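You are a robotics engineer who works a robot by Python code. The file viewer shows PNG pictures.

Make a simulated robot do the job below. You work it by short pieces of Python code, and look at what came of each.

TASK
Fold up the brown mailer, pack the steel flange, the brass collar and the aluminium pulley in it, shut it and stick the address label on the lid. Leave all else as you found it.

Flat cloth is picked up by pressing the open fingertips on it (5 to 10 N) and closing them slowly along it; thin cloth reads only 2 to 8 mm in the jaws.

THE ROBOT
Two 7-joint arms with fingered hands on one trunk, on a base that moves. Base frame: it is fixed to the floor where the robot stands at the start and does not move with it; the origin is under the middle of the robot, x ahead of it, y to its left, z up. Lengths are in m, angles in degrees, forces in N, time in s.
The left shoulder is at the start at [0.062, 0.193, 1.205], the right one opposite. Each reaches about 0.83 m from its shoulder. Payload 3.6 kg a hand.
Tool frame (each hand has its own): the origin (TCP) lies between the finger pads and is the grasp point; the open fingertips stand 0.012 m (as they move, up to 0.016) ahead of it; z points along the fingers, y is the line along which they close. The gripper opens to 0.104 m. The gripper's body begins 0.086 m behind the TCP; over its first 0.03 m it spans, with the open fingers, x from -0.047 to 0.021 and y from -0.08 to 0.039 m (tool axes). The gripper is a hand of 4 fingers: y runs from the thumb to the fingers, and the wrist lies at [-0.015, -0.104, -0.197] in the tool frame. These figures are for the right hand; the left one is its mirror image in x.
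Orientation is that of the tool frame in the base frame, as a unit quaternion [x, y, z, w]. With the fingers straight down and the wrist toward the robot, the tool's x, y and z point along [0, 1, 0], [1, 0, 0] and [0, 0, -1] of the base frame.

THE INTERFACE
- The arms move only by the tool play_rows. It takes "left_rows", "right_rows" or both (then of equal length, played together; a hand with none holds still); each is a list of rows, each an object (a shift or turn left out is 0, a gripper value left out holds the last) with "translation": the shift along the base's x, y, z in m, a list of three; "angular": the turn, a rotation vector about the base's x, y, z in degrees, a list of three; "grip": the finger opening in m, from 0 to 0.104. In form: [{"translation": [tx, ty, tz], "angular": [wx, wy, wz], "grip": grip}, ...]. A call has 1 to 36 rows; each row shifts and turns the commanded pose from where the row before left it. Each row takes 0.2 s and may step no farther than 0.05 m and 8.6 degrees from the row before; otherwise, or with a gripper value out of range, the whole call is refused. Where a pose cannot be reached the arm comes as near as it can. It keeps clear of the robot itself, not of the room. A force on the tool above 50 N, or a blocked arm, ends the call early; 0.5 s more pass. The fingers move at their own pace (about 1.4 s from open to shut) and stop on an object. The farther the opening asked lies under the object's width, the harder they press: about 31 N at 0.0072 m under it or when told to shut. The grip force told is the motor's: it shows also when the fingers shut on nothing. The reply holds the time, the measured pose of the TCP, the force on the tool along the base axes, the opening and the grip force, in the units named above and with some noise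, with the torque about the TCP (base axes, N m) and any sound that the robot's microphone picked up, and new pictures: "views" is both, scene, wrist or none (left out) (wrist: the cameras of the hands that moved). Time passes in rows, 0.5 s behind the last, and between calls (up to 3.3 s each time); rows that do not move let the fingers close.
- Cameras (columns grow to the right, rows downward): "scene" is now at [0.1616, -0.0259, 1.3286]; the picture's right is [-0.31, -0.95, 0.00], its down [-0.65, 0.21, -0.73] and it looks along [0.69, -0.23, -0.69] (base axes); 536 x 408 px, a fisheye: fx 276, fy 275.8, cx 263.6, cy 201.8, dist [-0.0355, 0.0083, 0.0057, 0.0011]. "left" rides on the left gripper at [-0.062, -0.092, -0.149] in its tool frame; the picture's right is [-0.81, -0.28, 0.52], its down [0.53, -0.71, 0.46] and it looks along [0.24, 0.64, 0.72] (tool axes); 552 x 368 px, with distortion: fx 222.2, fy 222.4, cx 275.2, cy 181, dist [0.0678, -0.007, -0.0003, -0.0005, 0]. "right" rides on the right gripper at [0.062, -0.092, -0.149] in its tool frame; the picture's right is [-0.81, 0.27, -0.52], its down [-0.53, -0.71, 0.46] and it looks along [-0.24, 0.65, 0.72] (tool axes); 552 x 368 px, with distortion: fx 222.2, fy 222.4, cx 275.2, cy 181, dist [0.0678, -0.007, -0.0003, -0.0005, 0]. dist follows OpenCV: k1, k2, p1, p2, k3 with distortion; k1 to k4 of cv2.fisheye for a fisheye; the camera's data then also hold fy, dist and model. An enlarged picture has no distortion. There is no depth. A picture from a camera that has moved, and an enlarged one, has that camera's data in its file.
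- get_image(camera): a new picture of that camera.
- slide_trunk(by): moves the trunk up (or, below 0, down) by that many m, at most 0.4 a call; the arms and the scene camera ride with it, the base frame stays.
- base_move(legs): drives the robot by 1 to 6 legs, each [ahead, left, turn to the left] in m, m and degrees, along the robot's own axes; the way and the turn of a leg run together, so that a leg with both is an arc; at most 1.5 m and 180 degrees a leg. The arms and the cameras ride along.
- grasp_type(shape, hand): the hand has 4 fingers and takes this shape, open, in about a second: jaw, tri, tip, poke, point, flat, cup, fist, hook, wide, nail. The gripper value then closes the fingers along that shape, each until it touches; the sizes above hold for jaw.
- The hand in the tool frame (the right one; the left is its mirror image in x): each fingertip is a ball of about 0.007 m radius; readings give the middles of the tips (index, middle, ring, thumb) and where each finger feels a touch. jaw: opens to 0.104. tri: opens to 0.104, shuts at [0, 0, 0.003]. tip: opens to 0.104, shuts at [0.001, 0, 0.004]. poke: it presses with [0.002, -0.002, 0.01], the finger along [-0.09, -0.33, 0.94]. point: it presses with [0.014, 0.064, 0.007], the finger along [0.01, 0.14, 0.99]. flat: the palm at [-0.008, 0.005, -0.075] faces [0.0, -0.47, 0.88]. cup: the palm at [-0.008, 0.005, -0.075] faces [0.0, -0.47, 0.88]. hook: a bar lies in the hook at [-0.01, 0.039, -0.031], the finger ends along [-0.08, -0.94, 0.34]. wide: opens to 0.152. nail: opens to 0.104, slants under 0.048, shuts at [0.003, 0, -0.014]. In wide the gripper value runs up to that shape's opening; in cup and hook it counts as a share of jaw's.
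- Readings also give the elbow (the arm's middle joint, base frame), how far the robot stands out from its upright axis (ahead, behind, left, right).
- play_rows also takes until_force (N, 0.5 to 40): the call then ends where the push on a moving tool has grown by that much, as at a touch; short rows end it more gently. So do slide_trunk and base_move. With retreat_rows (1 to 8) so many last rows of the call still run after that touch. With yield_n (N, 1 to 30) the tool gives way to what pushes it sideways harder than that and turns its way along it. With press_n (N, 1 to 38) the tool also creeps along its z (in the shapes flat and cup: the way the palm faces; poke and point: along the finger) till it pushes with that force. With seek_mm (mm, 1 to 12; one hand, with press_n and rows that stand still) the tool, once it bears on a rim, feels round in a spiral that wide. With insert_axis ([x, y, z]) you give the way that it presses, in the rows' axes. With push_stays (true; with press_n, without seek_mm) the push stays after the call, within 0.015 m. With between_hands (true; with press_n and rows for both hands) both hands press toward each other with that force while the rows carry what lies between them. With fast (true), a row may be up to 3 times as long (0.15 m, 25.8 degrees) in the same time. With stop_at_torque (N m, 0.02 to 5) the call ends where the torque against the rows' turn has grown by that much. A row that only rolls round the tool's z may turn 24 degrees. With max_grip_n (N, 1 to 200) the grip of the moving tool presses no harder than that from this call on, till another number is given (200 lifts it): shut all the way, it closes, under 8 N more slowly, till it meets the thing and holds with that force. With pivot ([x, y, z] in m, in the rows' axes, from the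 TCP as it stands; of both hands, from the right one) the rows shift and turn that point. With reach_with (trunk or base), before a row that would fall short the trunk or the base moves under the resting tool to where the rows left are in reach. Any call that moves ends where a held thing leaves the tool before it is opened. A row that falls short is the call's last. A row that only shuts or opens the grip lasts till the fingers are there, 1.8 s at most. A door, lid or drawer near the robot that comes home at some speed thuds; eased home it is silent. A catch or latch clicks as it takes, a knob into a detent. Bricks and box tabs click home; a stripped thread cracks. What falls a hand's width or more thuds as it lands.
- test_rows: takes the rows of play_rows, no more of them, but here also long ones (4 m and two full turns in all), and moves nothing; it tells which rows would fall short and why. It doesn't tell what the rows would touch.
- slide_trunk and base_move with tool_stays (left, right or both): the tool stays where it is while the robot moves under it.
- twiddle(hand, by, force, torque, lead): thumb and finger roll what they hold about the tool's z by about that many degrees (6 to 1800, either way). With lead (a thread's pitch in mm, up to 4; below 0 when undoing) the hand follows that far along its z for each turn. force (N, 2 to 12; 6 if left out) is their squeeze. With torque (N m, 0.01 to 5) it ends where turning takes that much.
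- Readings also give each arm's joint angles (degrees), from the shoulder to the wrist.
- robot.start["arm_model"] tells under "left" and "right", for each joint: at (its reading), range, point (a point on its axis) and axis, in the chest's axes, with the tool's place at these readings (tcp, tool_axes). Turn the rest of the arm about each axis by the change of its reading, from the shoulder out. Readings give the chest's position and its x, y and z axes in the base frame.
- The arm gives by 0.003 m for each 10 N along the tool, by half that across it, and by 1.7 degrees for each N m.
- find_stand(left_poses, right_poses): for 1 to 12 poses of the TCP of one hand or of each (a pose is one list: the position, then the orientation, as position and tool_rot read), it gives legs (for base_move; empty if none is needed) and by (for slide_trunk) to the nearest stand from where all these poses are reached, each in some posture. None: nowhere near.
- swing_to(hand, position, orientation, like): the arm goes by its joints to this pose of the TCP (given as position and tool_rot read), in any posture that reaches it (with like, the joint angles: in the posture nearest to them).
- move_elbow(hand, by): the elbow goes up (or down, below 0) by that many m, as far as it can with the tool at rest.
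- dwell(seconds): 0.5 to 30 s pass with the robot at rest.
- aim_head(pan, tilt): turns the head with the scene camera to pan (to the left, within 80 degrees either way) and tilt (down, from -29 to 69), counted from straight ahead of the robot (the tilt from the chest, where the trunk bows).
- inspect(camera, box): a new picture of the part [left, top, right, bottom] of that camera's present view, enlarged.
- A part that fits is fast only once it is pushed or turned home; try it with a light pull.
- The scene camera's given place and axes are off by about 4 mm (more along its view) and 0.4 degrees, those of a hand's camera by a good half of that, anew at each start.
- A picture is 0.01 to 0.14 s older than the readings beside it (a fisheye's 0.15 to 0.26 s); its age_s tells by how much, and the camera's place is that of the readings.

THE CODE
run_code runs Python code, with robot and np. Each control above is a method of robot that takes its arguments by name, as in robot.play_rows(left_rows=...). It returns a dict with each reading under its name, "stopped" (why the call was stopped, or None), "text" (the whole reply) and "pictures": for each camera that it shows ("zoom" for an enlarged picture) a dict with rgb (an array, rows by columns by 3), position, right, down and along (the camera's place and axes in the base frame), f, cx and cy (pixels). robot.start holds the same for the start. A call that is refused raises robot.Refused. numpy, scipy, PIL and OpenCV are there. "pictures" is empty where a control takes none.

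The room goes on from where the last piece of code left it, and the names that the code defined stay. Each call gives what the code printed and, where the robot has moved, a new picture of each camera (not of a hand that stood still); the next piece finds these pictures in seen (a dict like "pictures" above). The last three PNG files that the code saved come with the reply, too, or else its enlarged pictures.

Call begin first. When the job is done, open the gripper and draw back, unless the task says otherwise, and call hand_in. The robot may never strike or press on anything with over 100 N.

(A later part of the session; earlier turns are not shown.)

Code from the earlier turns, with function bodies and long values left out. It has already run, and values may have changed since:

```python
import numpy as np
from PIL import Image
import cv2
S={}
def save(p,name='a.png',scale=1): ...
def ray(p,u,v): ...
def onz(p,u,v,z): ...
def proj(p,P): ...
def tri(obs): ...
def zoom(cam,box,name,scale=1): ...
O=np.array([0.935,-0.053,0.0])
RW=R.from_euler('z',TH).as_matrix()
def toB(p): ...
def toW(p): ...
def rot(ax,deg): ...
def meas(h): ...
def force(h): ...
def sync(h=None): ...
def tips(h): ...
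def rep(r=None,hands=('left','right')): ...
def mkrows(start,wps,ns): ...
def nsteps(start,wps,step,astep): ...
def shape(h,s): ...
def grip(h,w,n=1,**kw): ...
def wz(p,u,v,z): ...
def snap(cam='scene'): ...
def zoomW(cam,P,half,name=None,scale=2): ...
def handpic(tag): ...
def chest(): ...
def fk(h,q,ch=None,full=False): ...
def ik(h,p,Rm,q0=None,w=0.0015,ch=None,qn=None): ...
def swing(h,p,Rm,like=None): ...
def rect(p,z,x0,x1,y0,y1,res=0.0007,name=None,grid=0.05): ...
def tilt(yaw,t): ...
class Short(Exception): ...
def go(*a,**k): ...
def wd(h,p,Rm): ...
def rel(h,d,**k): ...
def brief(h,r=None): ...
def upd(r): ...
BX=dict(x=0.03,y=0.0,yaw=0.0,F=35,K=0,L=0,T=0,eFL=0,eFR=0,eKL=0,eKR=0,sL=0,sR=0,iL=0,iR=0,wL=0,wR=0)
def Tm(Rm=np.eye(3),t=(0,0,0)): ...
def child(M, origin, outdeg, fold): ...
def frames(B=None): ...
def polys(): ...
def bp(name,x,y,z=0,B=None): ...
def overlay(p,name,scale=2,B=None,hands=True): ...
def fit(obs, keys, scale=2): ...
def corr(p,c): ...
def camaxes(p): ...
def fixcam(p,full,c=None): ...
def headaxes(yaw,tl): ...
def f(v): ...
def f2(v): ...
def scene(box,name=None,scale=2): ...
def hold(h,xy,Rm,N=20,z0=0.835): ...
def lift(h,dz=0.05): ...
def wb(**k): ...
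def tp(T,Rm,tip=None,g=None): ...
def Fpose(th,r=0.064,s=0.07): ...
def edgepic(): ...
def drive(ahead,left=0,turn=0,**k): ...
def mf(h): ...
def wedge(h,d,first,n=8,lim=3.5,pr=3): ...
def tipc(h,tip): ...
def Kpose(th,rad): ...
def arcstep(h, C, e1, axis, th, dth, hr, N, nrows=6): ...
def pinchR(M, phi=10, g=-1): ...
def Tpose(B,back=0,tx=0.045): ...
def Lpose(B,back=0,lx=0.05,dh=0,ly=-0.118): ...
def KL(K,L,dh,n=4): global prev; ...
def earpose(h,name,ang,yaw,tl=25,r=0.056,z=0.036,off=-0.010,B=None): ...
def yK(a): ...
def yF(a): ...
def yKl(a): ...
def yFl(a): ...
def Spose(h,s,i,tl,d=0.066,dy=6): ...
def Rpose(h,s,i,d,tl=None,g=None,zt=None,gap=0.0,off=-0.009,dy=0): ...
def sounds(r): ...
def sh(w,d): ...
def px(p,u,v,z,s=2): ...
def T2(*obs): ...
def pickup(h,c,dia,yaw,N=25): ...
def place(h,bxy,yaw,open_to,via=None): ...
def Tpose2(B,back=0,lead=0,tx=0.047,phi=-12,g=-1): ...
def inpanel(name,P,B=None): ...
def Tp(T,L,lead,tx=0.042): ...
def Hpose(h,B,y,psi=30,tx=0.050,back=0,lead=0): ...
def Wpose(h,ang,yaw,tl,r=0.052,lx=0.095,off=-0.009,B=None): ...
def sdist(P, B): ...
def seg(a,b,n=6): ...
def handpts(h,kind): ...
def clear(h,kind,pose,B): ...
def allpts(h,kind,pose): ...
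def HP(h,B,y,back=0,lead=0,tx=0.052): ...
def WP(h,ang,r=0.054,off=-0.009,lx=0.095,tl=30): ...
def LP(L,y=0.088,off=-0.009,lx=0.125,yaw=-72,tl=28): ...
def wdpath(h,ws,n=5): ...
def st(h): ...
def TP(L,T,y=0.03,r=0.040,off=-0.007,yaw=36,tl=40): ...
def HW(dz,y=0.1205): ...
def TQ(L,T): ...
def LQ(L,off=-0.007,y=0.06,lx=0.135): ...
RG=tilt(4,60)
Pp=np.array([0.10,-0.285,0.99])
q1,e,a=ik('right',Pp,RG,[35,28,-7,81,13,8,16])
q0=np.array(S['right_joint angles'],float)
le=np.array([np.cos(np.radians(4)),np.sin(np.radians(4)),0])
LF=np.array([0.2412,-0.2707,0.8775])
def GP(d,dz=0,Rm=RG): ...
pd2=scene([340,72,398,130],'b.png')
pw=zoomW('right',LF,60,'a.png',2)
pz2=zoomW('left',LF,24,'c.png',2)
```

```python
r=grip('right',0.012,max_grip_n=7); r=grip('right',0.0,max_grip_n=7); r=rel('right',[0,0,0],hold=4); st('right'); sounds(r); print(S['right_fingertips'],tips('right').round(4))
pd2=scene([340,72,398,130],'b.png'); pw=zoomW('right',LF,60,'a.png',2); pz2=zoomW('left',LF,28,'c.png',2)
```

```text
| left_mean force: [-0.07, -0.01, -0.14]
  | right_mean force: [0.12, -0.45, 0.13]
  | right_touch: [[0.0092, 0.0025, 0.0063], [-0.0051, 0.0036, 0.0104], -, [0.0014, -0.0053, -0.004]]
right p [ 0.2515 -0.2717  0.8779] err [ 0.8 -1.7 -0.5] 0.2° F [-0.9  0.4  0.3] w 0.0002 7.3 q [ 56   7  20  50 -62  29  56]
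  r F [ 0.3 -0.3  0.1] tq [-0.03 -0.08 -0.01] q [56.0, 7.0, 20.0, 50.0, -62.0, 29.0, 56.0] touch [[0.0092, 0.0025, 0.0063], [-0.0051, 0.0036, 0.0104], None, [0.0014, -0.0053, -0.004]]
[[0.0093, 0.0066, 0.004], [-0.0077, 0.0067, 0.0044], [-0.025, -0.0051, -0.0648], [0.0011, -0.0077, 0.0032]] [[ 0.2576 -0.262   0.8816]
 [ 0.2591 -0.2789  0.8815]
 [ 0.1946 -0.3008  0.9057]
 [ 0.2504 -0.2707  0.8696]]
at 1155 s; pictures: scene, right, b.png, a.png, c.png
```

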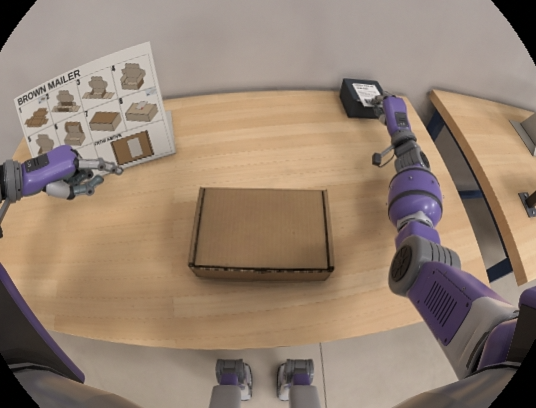

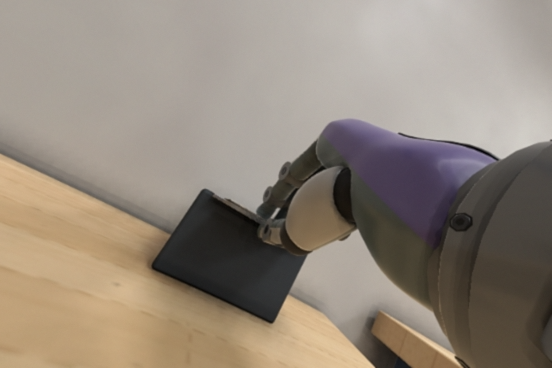

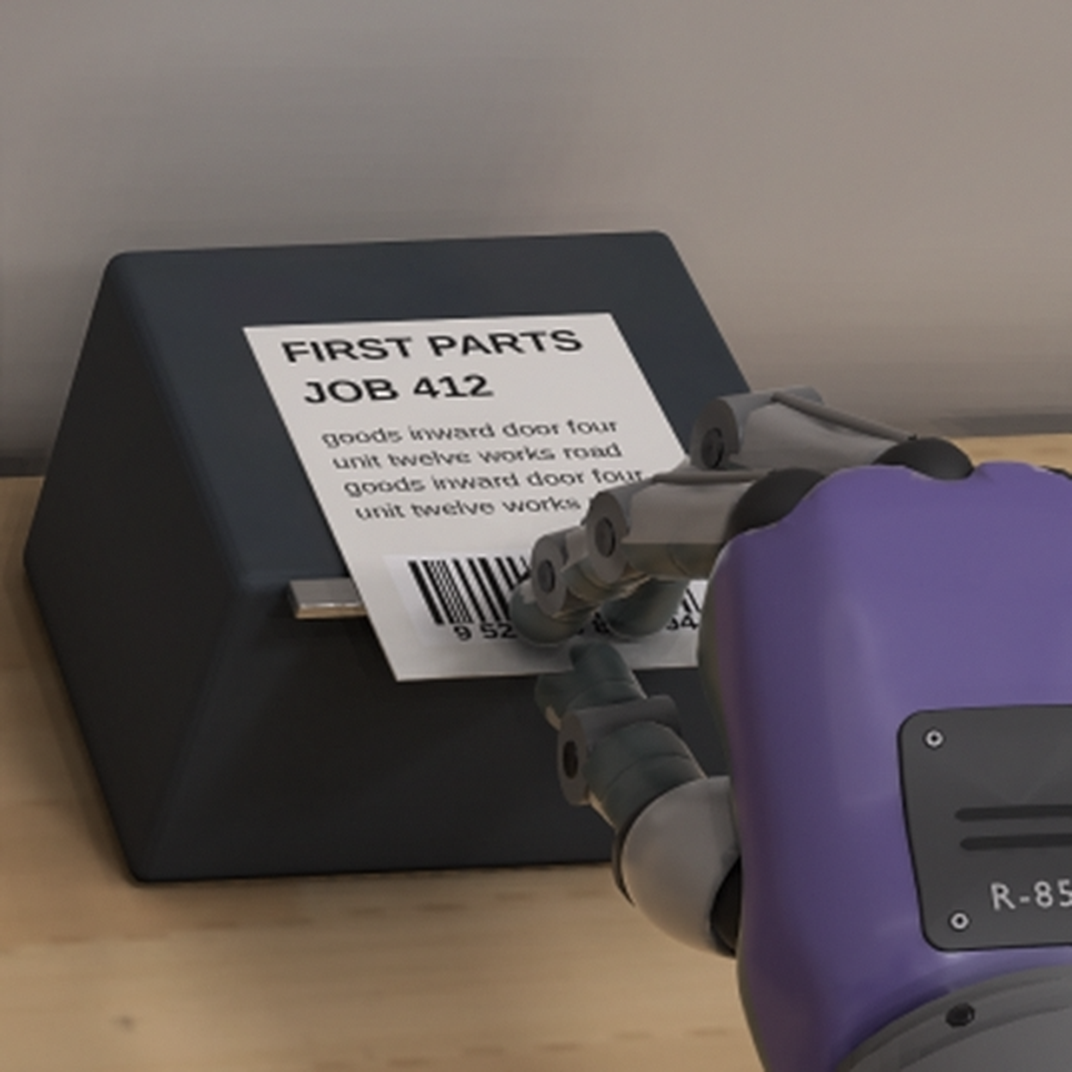

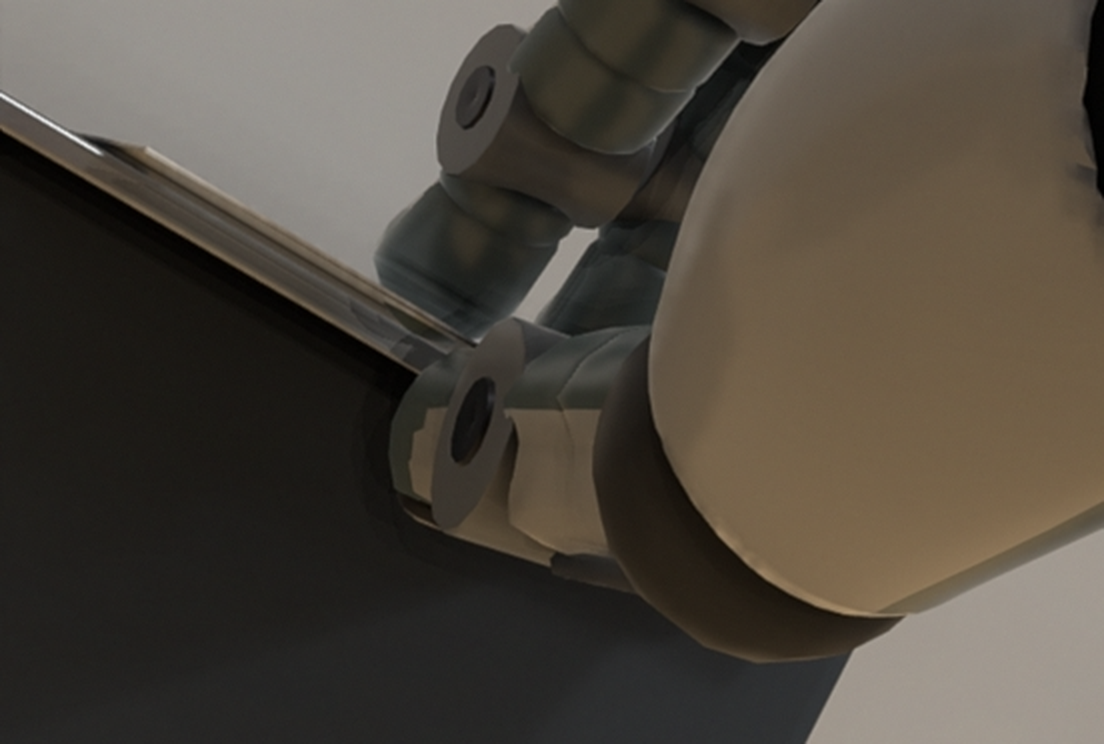

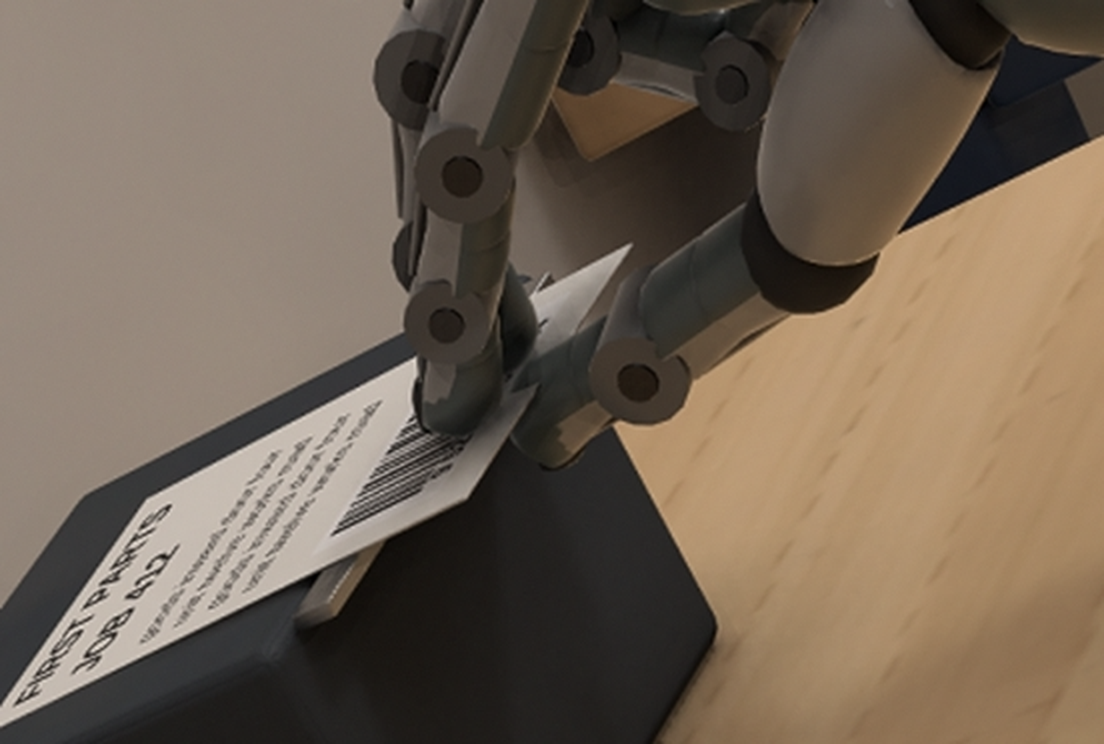

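```python
def GQ(d,dz,al): return GP(d,dz,tilt(4,90-al))
for w in (GQ(0.0125,0.005,25),GQ(0.0125,0.015,19)): print((w[0]+w[1]@[-0.015,-0.104,-0.197]).round(3),wd('right',*w))
r=go(right=[GQ(0.012,0.006,27),GQ(0.012,0.016,21)],step=0.002,astep=1.5,hold=3); st('right'); sounds(r)
r=upd(robot.dwell(seconds=0.5))
pd2=scene([340,68,398,126],'b.png'); pw=zoomW('right',LF+[0.02,0,0.01],60,'a.png',2); pz2=zoomW('left',LF+[0.04,0,0.01],32,'c.png',2)
```

```text
[ 0.03  -0.301  0.873] 0.5759119925540748
[ 0.032 -0.3    0.859] 0.5856034375221862
  | left_mean force: [0.0, 0.37, -0.3]
  | right_mean force: [0.22, -0.04, -0.15]
  | right_touch: [[0.0084, 0.001, 0.0044], [-0.0091, 0.0008, 0.0038], -, [0.0007, -0.0017, 0.0006]]
right p [ 0.2504 -0.2711  0.8941] err [ 0.4 -1.  -0.7] 0.1° F [-0.8 -0.3 -0.2] w 0.0001 7.3 q [ 59   5  28  43 -55  40  43]
  r F [ 0.2  0.1 -0.2] tq [ 0.01 -0.06  0.  ] q [59.0, 5.0, 28.0, 43.0, -55.0, 40.0, 43.0] touch [[0.0084, 0.001, 0.0044], [-0.0091, 0.0008, 0.0038], None, [0.0007, -0.0017, 0.0006]]
at 1158 s; pictures: scene, right, b.png, a.png, c.png
```

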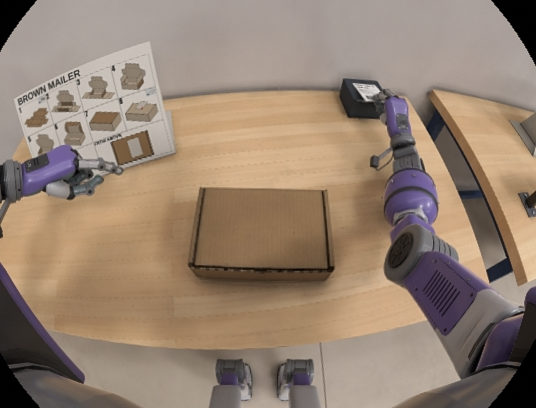

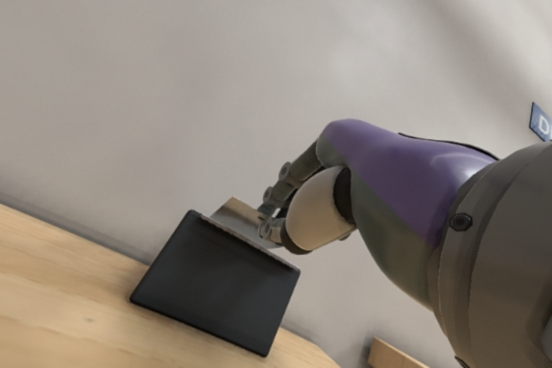

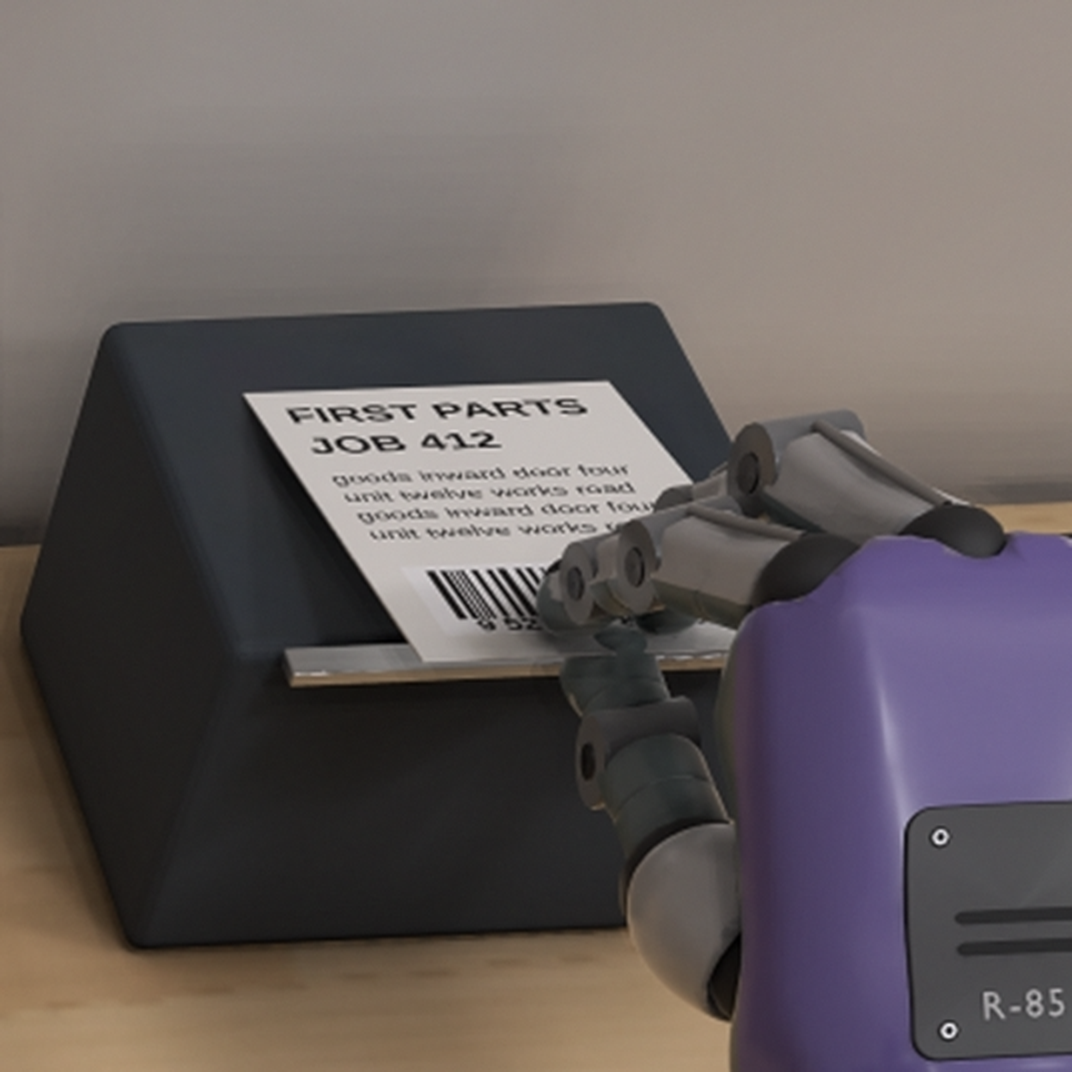

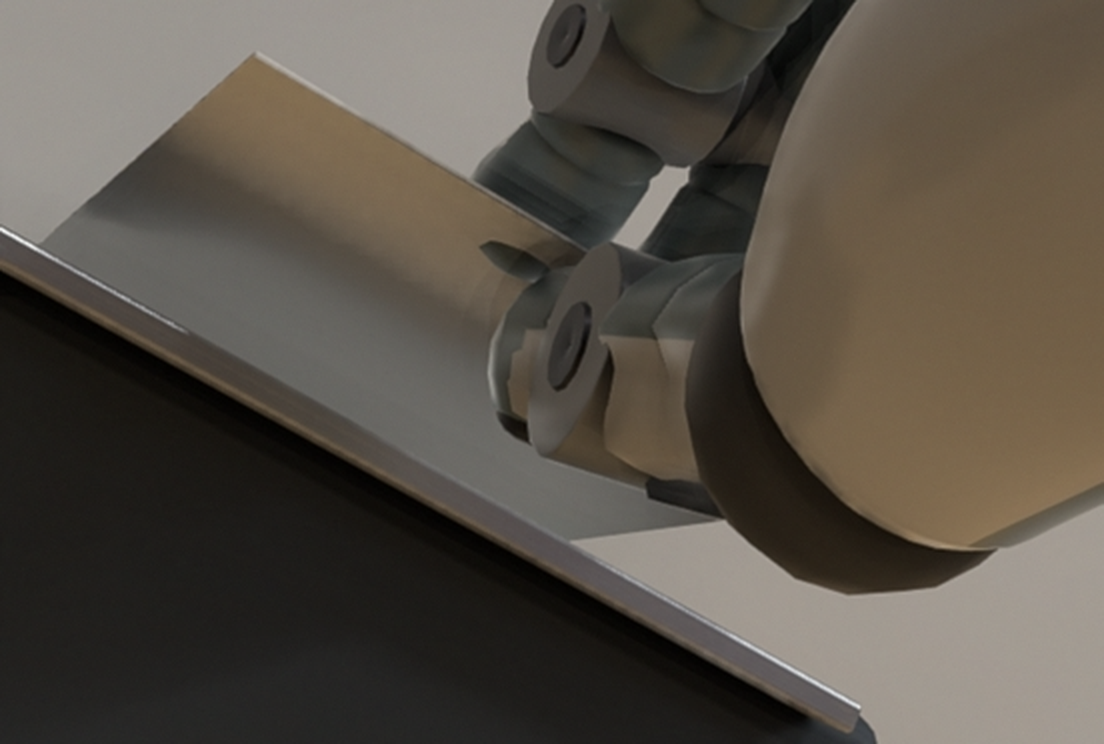

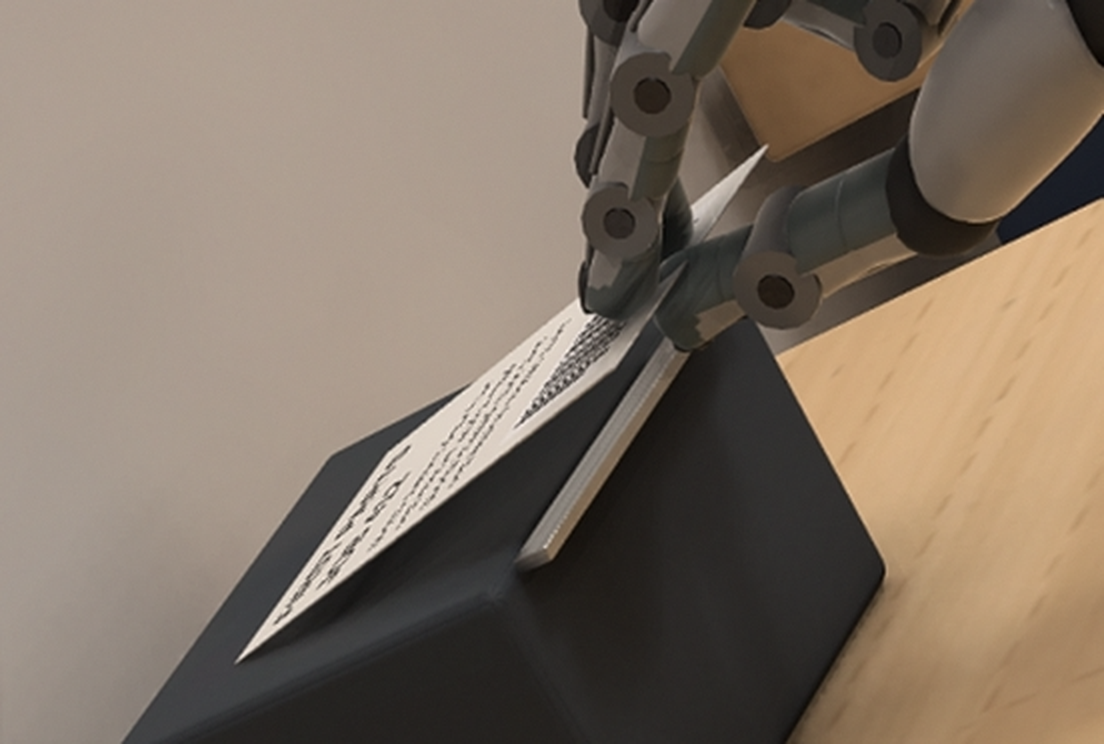

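```python
r=go(right=[GQ(0.010,0.035,18),GQ(0.005,0.06,15),GQ(-0.05,0.085,15)],step=0.006,astep=2,hold=3); st('right'); sounds(r)
r=upd(robot.dwell(seconds=1))
c=meas('right')[0]+0.045*meas('right')[1][:,2]
pd2=scene([335,60,415,140],'b.png'); pw=zoomW('right',c,75,'a.png',2); pz2=zoomW('left',c,40,'c.png',2)
```

```text
| left_mean force: [-0.22, 0.24, -0.04]
  | right_mean force: [-0.27, 0.51, -0.15]
  | right_touch: [[0.0074, -0.0004, 0.0027], [-0.0092, -0.0001, 0.0024], -, [0.0003, -0.0014, 0.0016]]
right p [ 0.1874 -0.2743  0.9626] err [-0.6  0.1 -0.8] 0.1° F [ 0.5 -0.4 -0.6] w 0.001 7.1 q [ 43   4  23  76 -58  32  60]
  r F [-0.5  0.3 -0.2] tq [-0.02 -0.01  0.02] q [43.0, 4.0, 23.0, 76.0, -58.0, 32.0, 60.0] touch [[0.0074, -0.0004, 0.0027], [-0.0092, -0.0001, 0.0024], None, [0.0003, -0.0014, 0.0016]]
at 1164 s; pictures: scene, right, b.png, a.png, c.png
```

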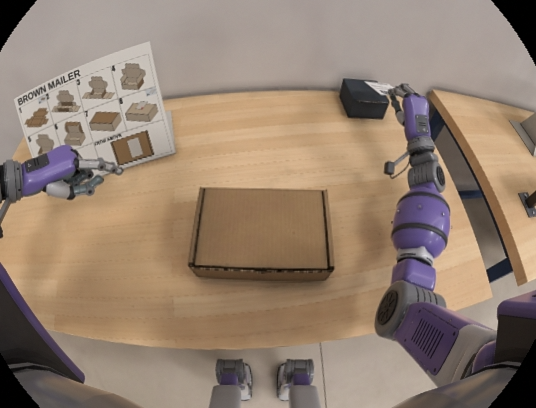

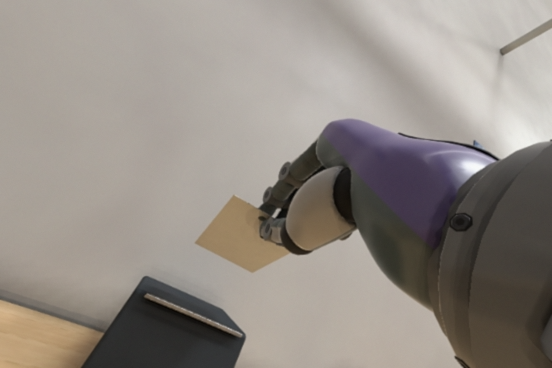

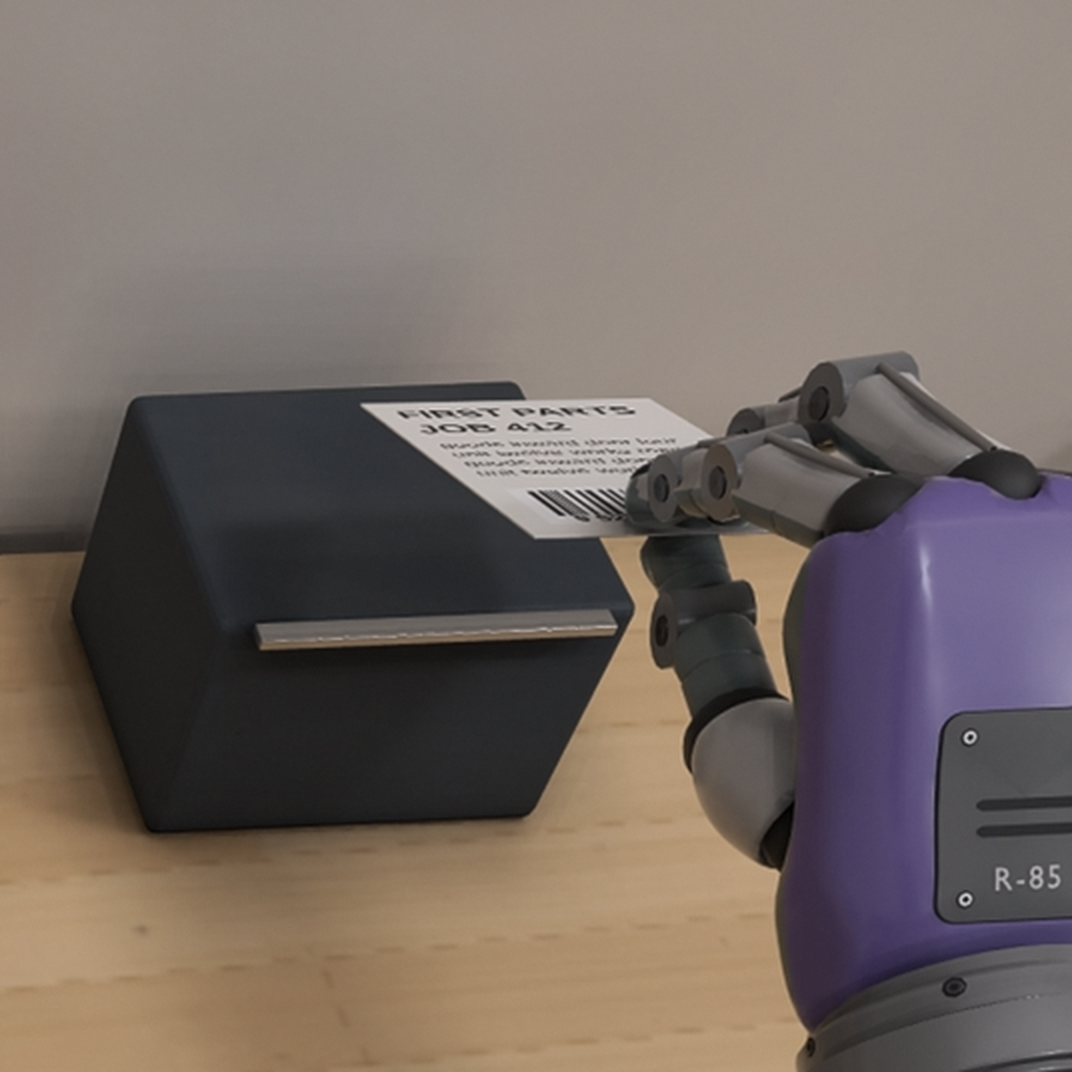

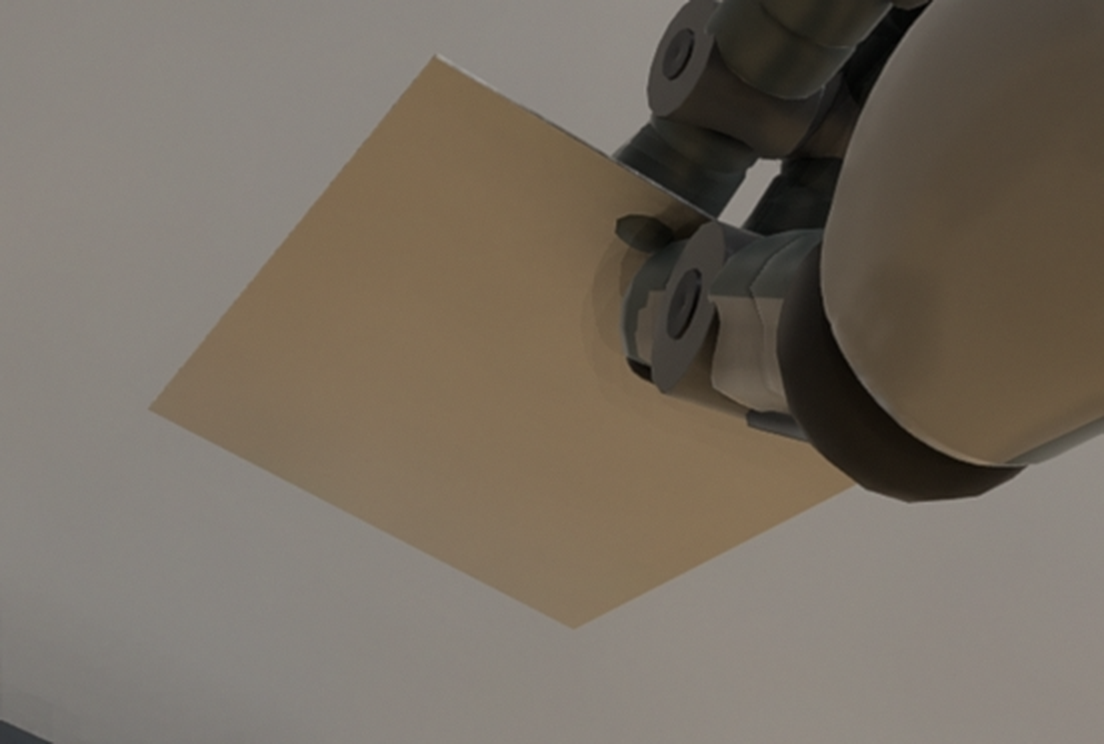

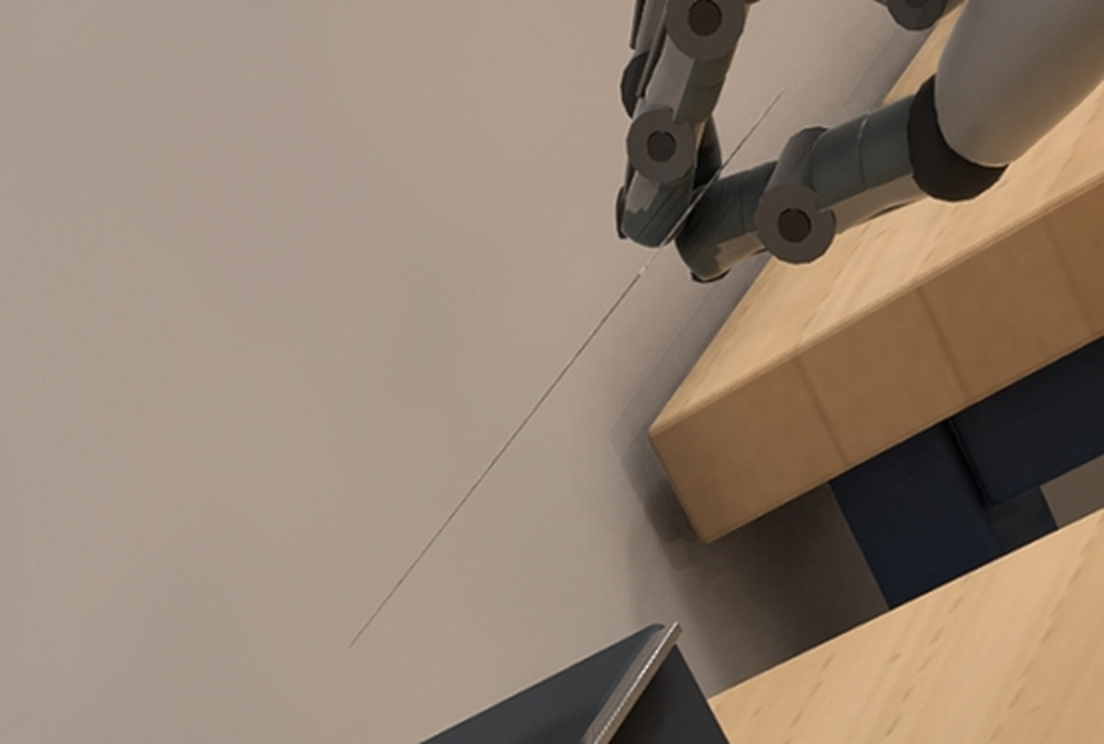

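```python
def intool(h,P): p,Rm=meas(h); return Rm.T@(np.array(P)-p)
for a,b in (((360,403),(149,408)),((650,399),(574,628)),((534,539),(436,56))):
    P,e=T2((pd2,*a),(pw,*b)); print(P,e,intool('right',P).round(4))
print(intool('right',T2((pd2,360,403),(pz2,349,649))[0]).round(4))
drive(-0.15,-0.07,0); st('right')
r=upd(robot.dwell(seconds=0.5))
p1=scene([150,105,320,235],'b.png'); pl=snap('left'); save(pl,'a.png',2); save(snap('right'),'c.png',2)
```

```text
[ 0.2843 -0.2314  0.9295] [0.0015 0.0015] [ 0.0361 -0.0062  0.1048]
[ 0.2869 -0.3065  0.9295] [0.0022 0.0022] [-0.039  -0.0069  0.1024]
[ 0.1776 -0.2357  0.9642] [0.0016 0.0016] [ 0.0391 -0.0003 -0.0073]
[ 0.0346 -0.0048  0.1062]
None robot at [-0.6313 -0.0367] 0.1999999999999993
  r F [0.2 0.3 0.9] tq [0.   0.01 0.01] q [43.0, 4.0, 23.0, 76.0, -58.0, 32.0, 60.0] touch [[0.0082, 0.0006, 0.0029], [-0.0101, -0.0007, 0.0027], None, [-0.0004, -0.001, 0.0023]]
at 1167 s; pictures: scene, right, left, b.png, a.png, c.png
```

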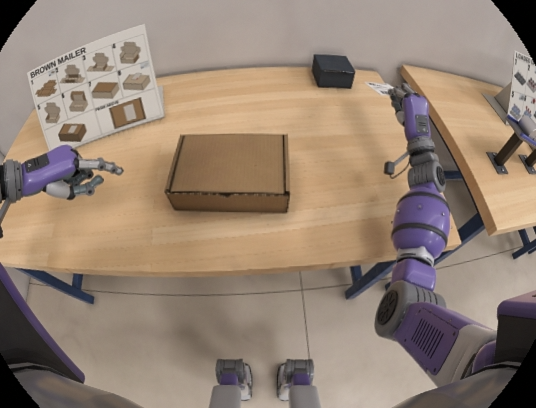

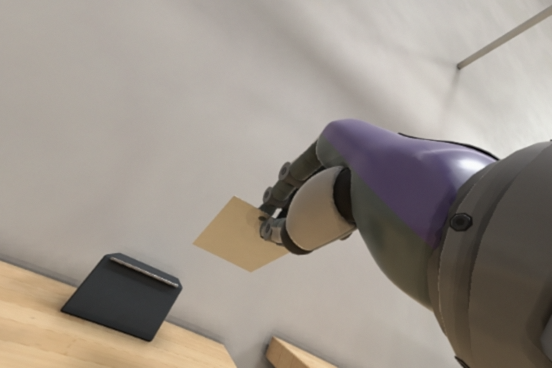

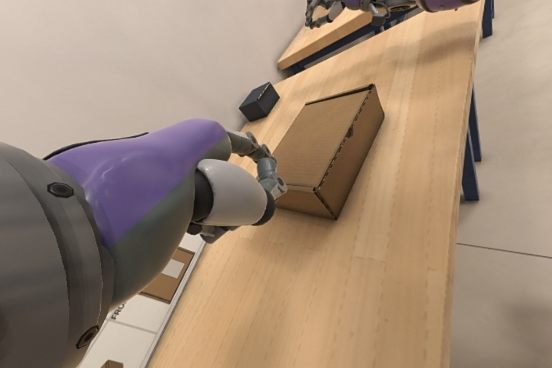

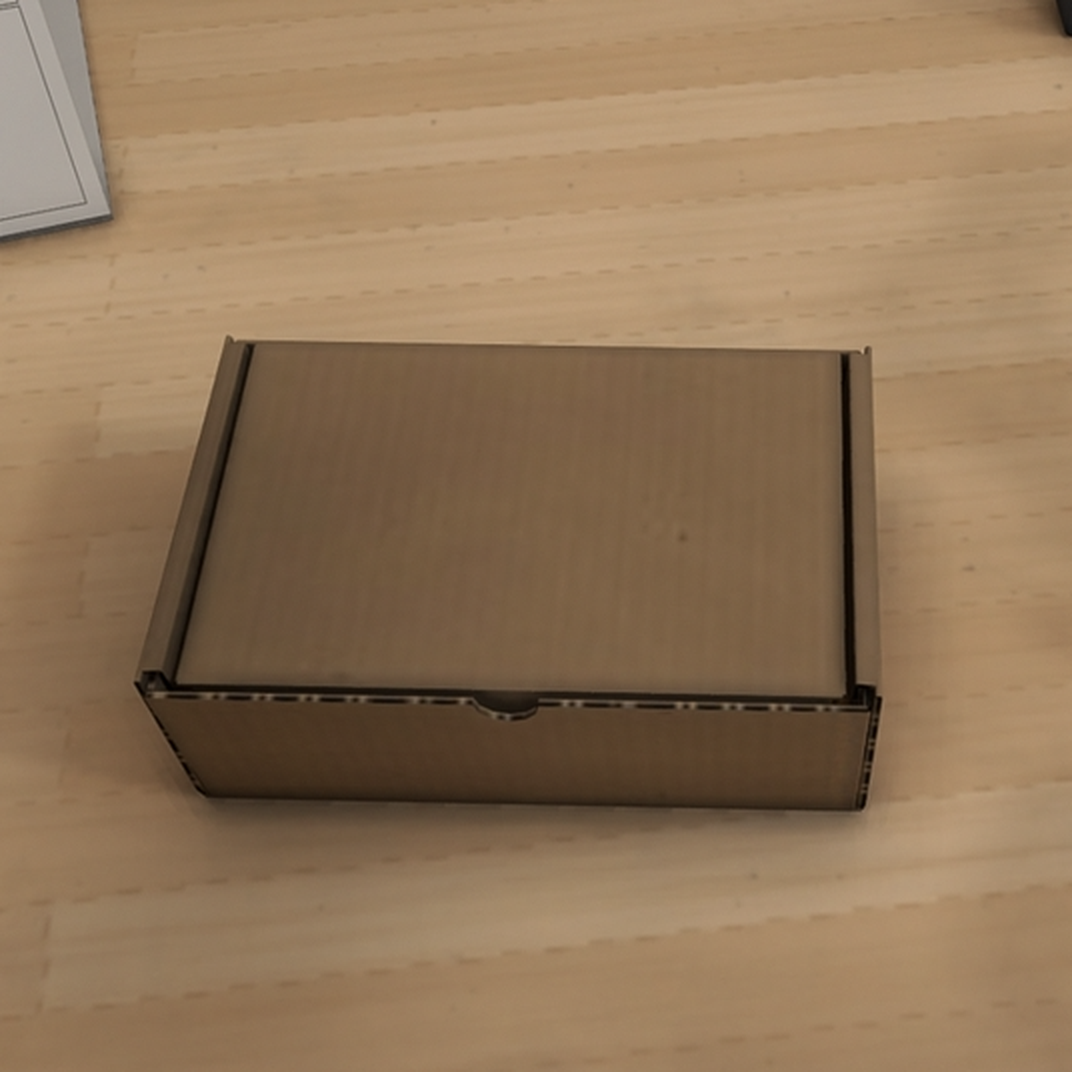

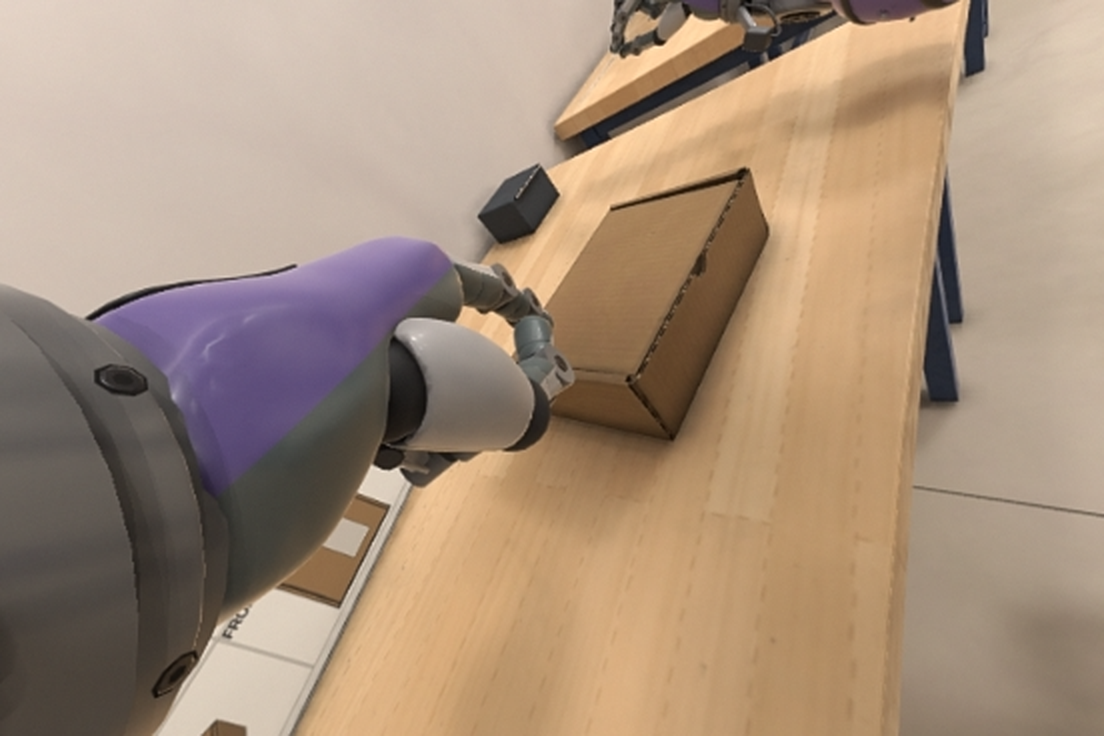

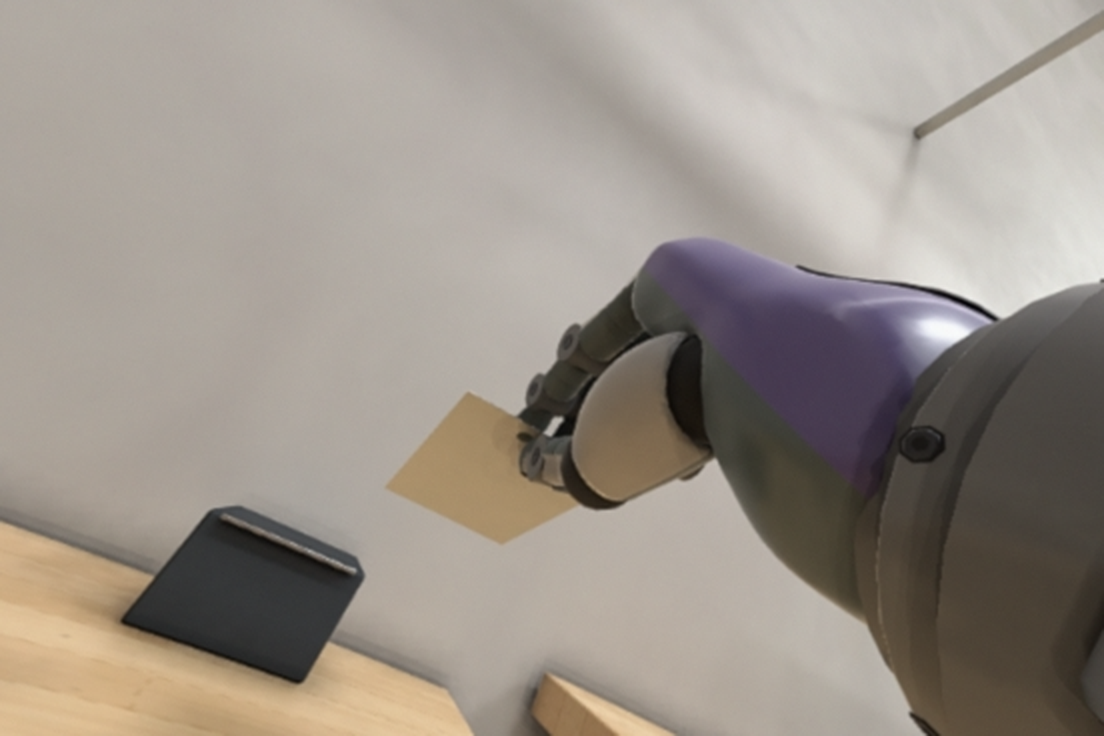

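```python
BX.update(L=88,T=89,K=94)
obs=[(p1,254,344,'L',0,0.1115),(p1,840,352,'L',0,-0.1115),(p1,177,682,'L',0.156,0.1115),(p1,846,695,'L',0.156,-0.1115),
     (p1,147,692,'F',0.078,-0.119),(p1,868,709,'F',0.078,0.119),(p1,206,794,'base',-0.080,0.122),(p1,862,806,'base',-0.080,-0.122),(p1,229,338,'sL',0.078,-0.081),(p1,868,348,'sR',0.078,0.081),
     (pl,671,438,'base',-0.081,0.1235),(pl,769,231,'base',-0.081,-0.1235),(pl,632,383,'F',0.078,-0.119),(pl,747,170,'F',0.078,0.119)]
fit(obs,['x','y','yaw','L','F','K'])
lidc=bp('L',0.078,0,-0.0015); print('lid centre',lidc,inpanel('base',lidc),inpanel('base',bp('L',0.156,0)),inpanel('base',bp('L',0,0)))
ZL=0.8795
TGT=bp('base',0.5*inpanel('base',lidc)[0],-0.0202,0); TGT[2]=ZL; print(TGT)
bx_=frames()['base'][:3,0]
FARt=np.array([-0.0015,-0.0065,0.1036])
def LBL(al,h,dyaw=1.5,d=np.zeros(3)):
    Rm=tilt(BX['yaw']+dyaw,90-al); return tp(TGT+0.0565*bx_+np.array([0,0,h])+d,Rm,FARt)
ws=[(np.array([-0.10,-0.22,0.985]),tilt(2,72)),LBL(20,0.07),LBL(22,0.03)]
print(wdpath('right',ws)); q=S['right_joint angles']
for w in ws: q=ik('right',*w,q)[0]; print(w[0].round(3),q.round(0))
go(right=ws,test=True)
```

```text
{'x': -0.1136, 'y': 0.0358, 'yaw': -1.1485, 'L': 88.0437, 'F': 86.7682, 'K': 92.4339} res [ 4. -1. -1.  0. -2.  1. -2.  1. -0. -1. -0. -4.  1.  2. -2.  3.  3. -6. -2. -5.  7.  2.  4.  4.  8. -4.  3.  1.]
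lid centre [-0.1149  0.0359  0.8803] [-0.0013 -0.      0.0778] [-0.0793 -0.      0.0756] [ 0.0767 -0.      0.0769]
[-0.1147  0.0157  0.8795]
[0.471, 0.432, 0.396, 0.363, 0.354, 0.356, 0.369, 0.391, 0.396, 0.4, 0.405, 0.41]
[-0.1   -0.22   0.985] [ 13.  -2.   4. 117. -62.   7.  63.]
[-0.153  0.015  0.991] [  14.   -8.  -40.  110. -108.  -33.   85.]
[-0.152  0.015  0.954] [  15.   -6.  -40.  105. -110.  -36.   90.]
every row is in reach
right fingertips at the last pose, as now bent (base frame): [[0.816, 0.035, 0.957], [0.808, 0.02, 0.959], [0.74, 0.036, 0.975], [0.807, 0.03, 0.948]]
at 1167 s; pictures: scene
```

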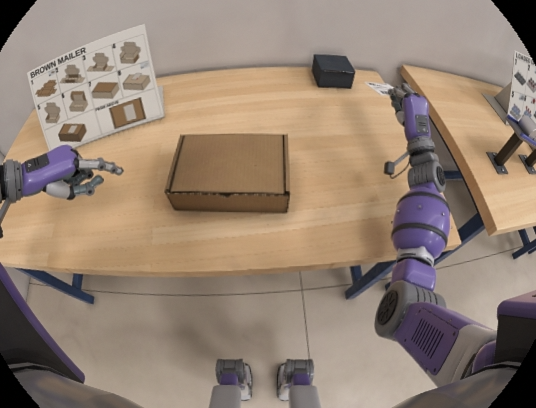

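```python
r=go(right=ws,step=0.015,astep=3,hold=3); st('right')
r=upd(robot.dwell(seconds=1))
def drawtarget(p,name,scale=2):
    im=np.array(Image.fromarray(p['rgb']).resize((int(p['rgb'].shape[1]*scale),int(p['rgb'].shape[0]*scale)),Image.LANCZOS))
    Fb=frames()['base']; C=np.array([TGT+Fb[:3,0]*a+Fb[:3,1]*b for a,b in ((0.0565,0.0375),(0.0565,-0.0375),(-0.0565,-0.0375),(-0.0565,0.0375))])
    Lc=np.array([bp('L',a,b,-0.0015) for a,b in ((0,0.112),(0,-0.112),(0.156,-0.112),(0.156,0.112))])
    for Q in (C,Lc):
        pts=(proj(p,Q@RW.T+O)+0.5)*scale-0.5; cv2.polylines(im,[(pts*16).astype(np.int32)],True,(0,255,0),1,cv2.LINE_AA,4)
    Image.fromarray(im).save(name)
p1=scene([190,105,300,215]); drawtarget(p1,'b.png')
c=meas('right')[0]+0.045*meas('right')[1][:,2]
pw=zoomW('right',c,75,'a.png',2); pl=zoomW('left',c,60,'c.png',2)
```

```text
| left_mean force: [-0.04, -0.18, 0.14]
  | right_mean force: [-0.12, 0.21, 0.21]
  | right_touch: [[0.0076, -0.0005, 0.0033], [-0.0105, -0.0002, 0.0032], -, [0.0001, -0.0003, 0.0027]]
right p [-0.1514  0.0159  0.9533] err [ 0.4  0.4 -1. ] 0.2° F [-0.4 -0.3 -0.4] w 0.0012 7.1 q [ 26   4 -53 106  84  52 -94]
  r F [-0.2  0.1  0.2] tq [-0.03  0.04  0.  ] q [26.0, 4.0, -53.0, 106.0, 84.0, 52.0, -94.0] touch [[0.0076, -0.0005, 0.0033], [-0.0105, -0.0002, 0.0032], None, [0.0001, -0.0003, 0.0027]]
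at 1177 s; pictures: scene, right, b.png, a.png, c.png
```

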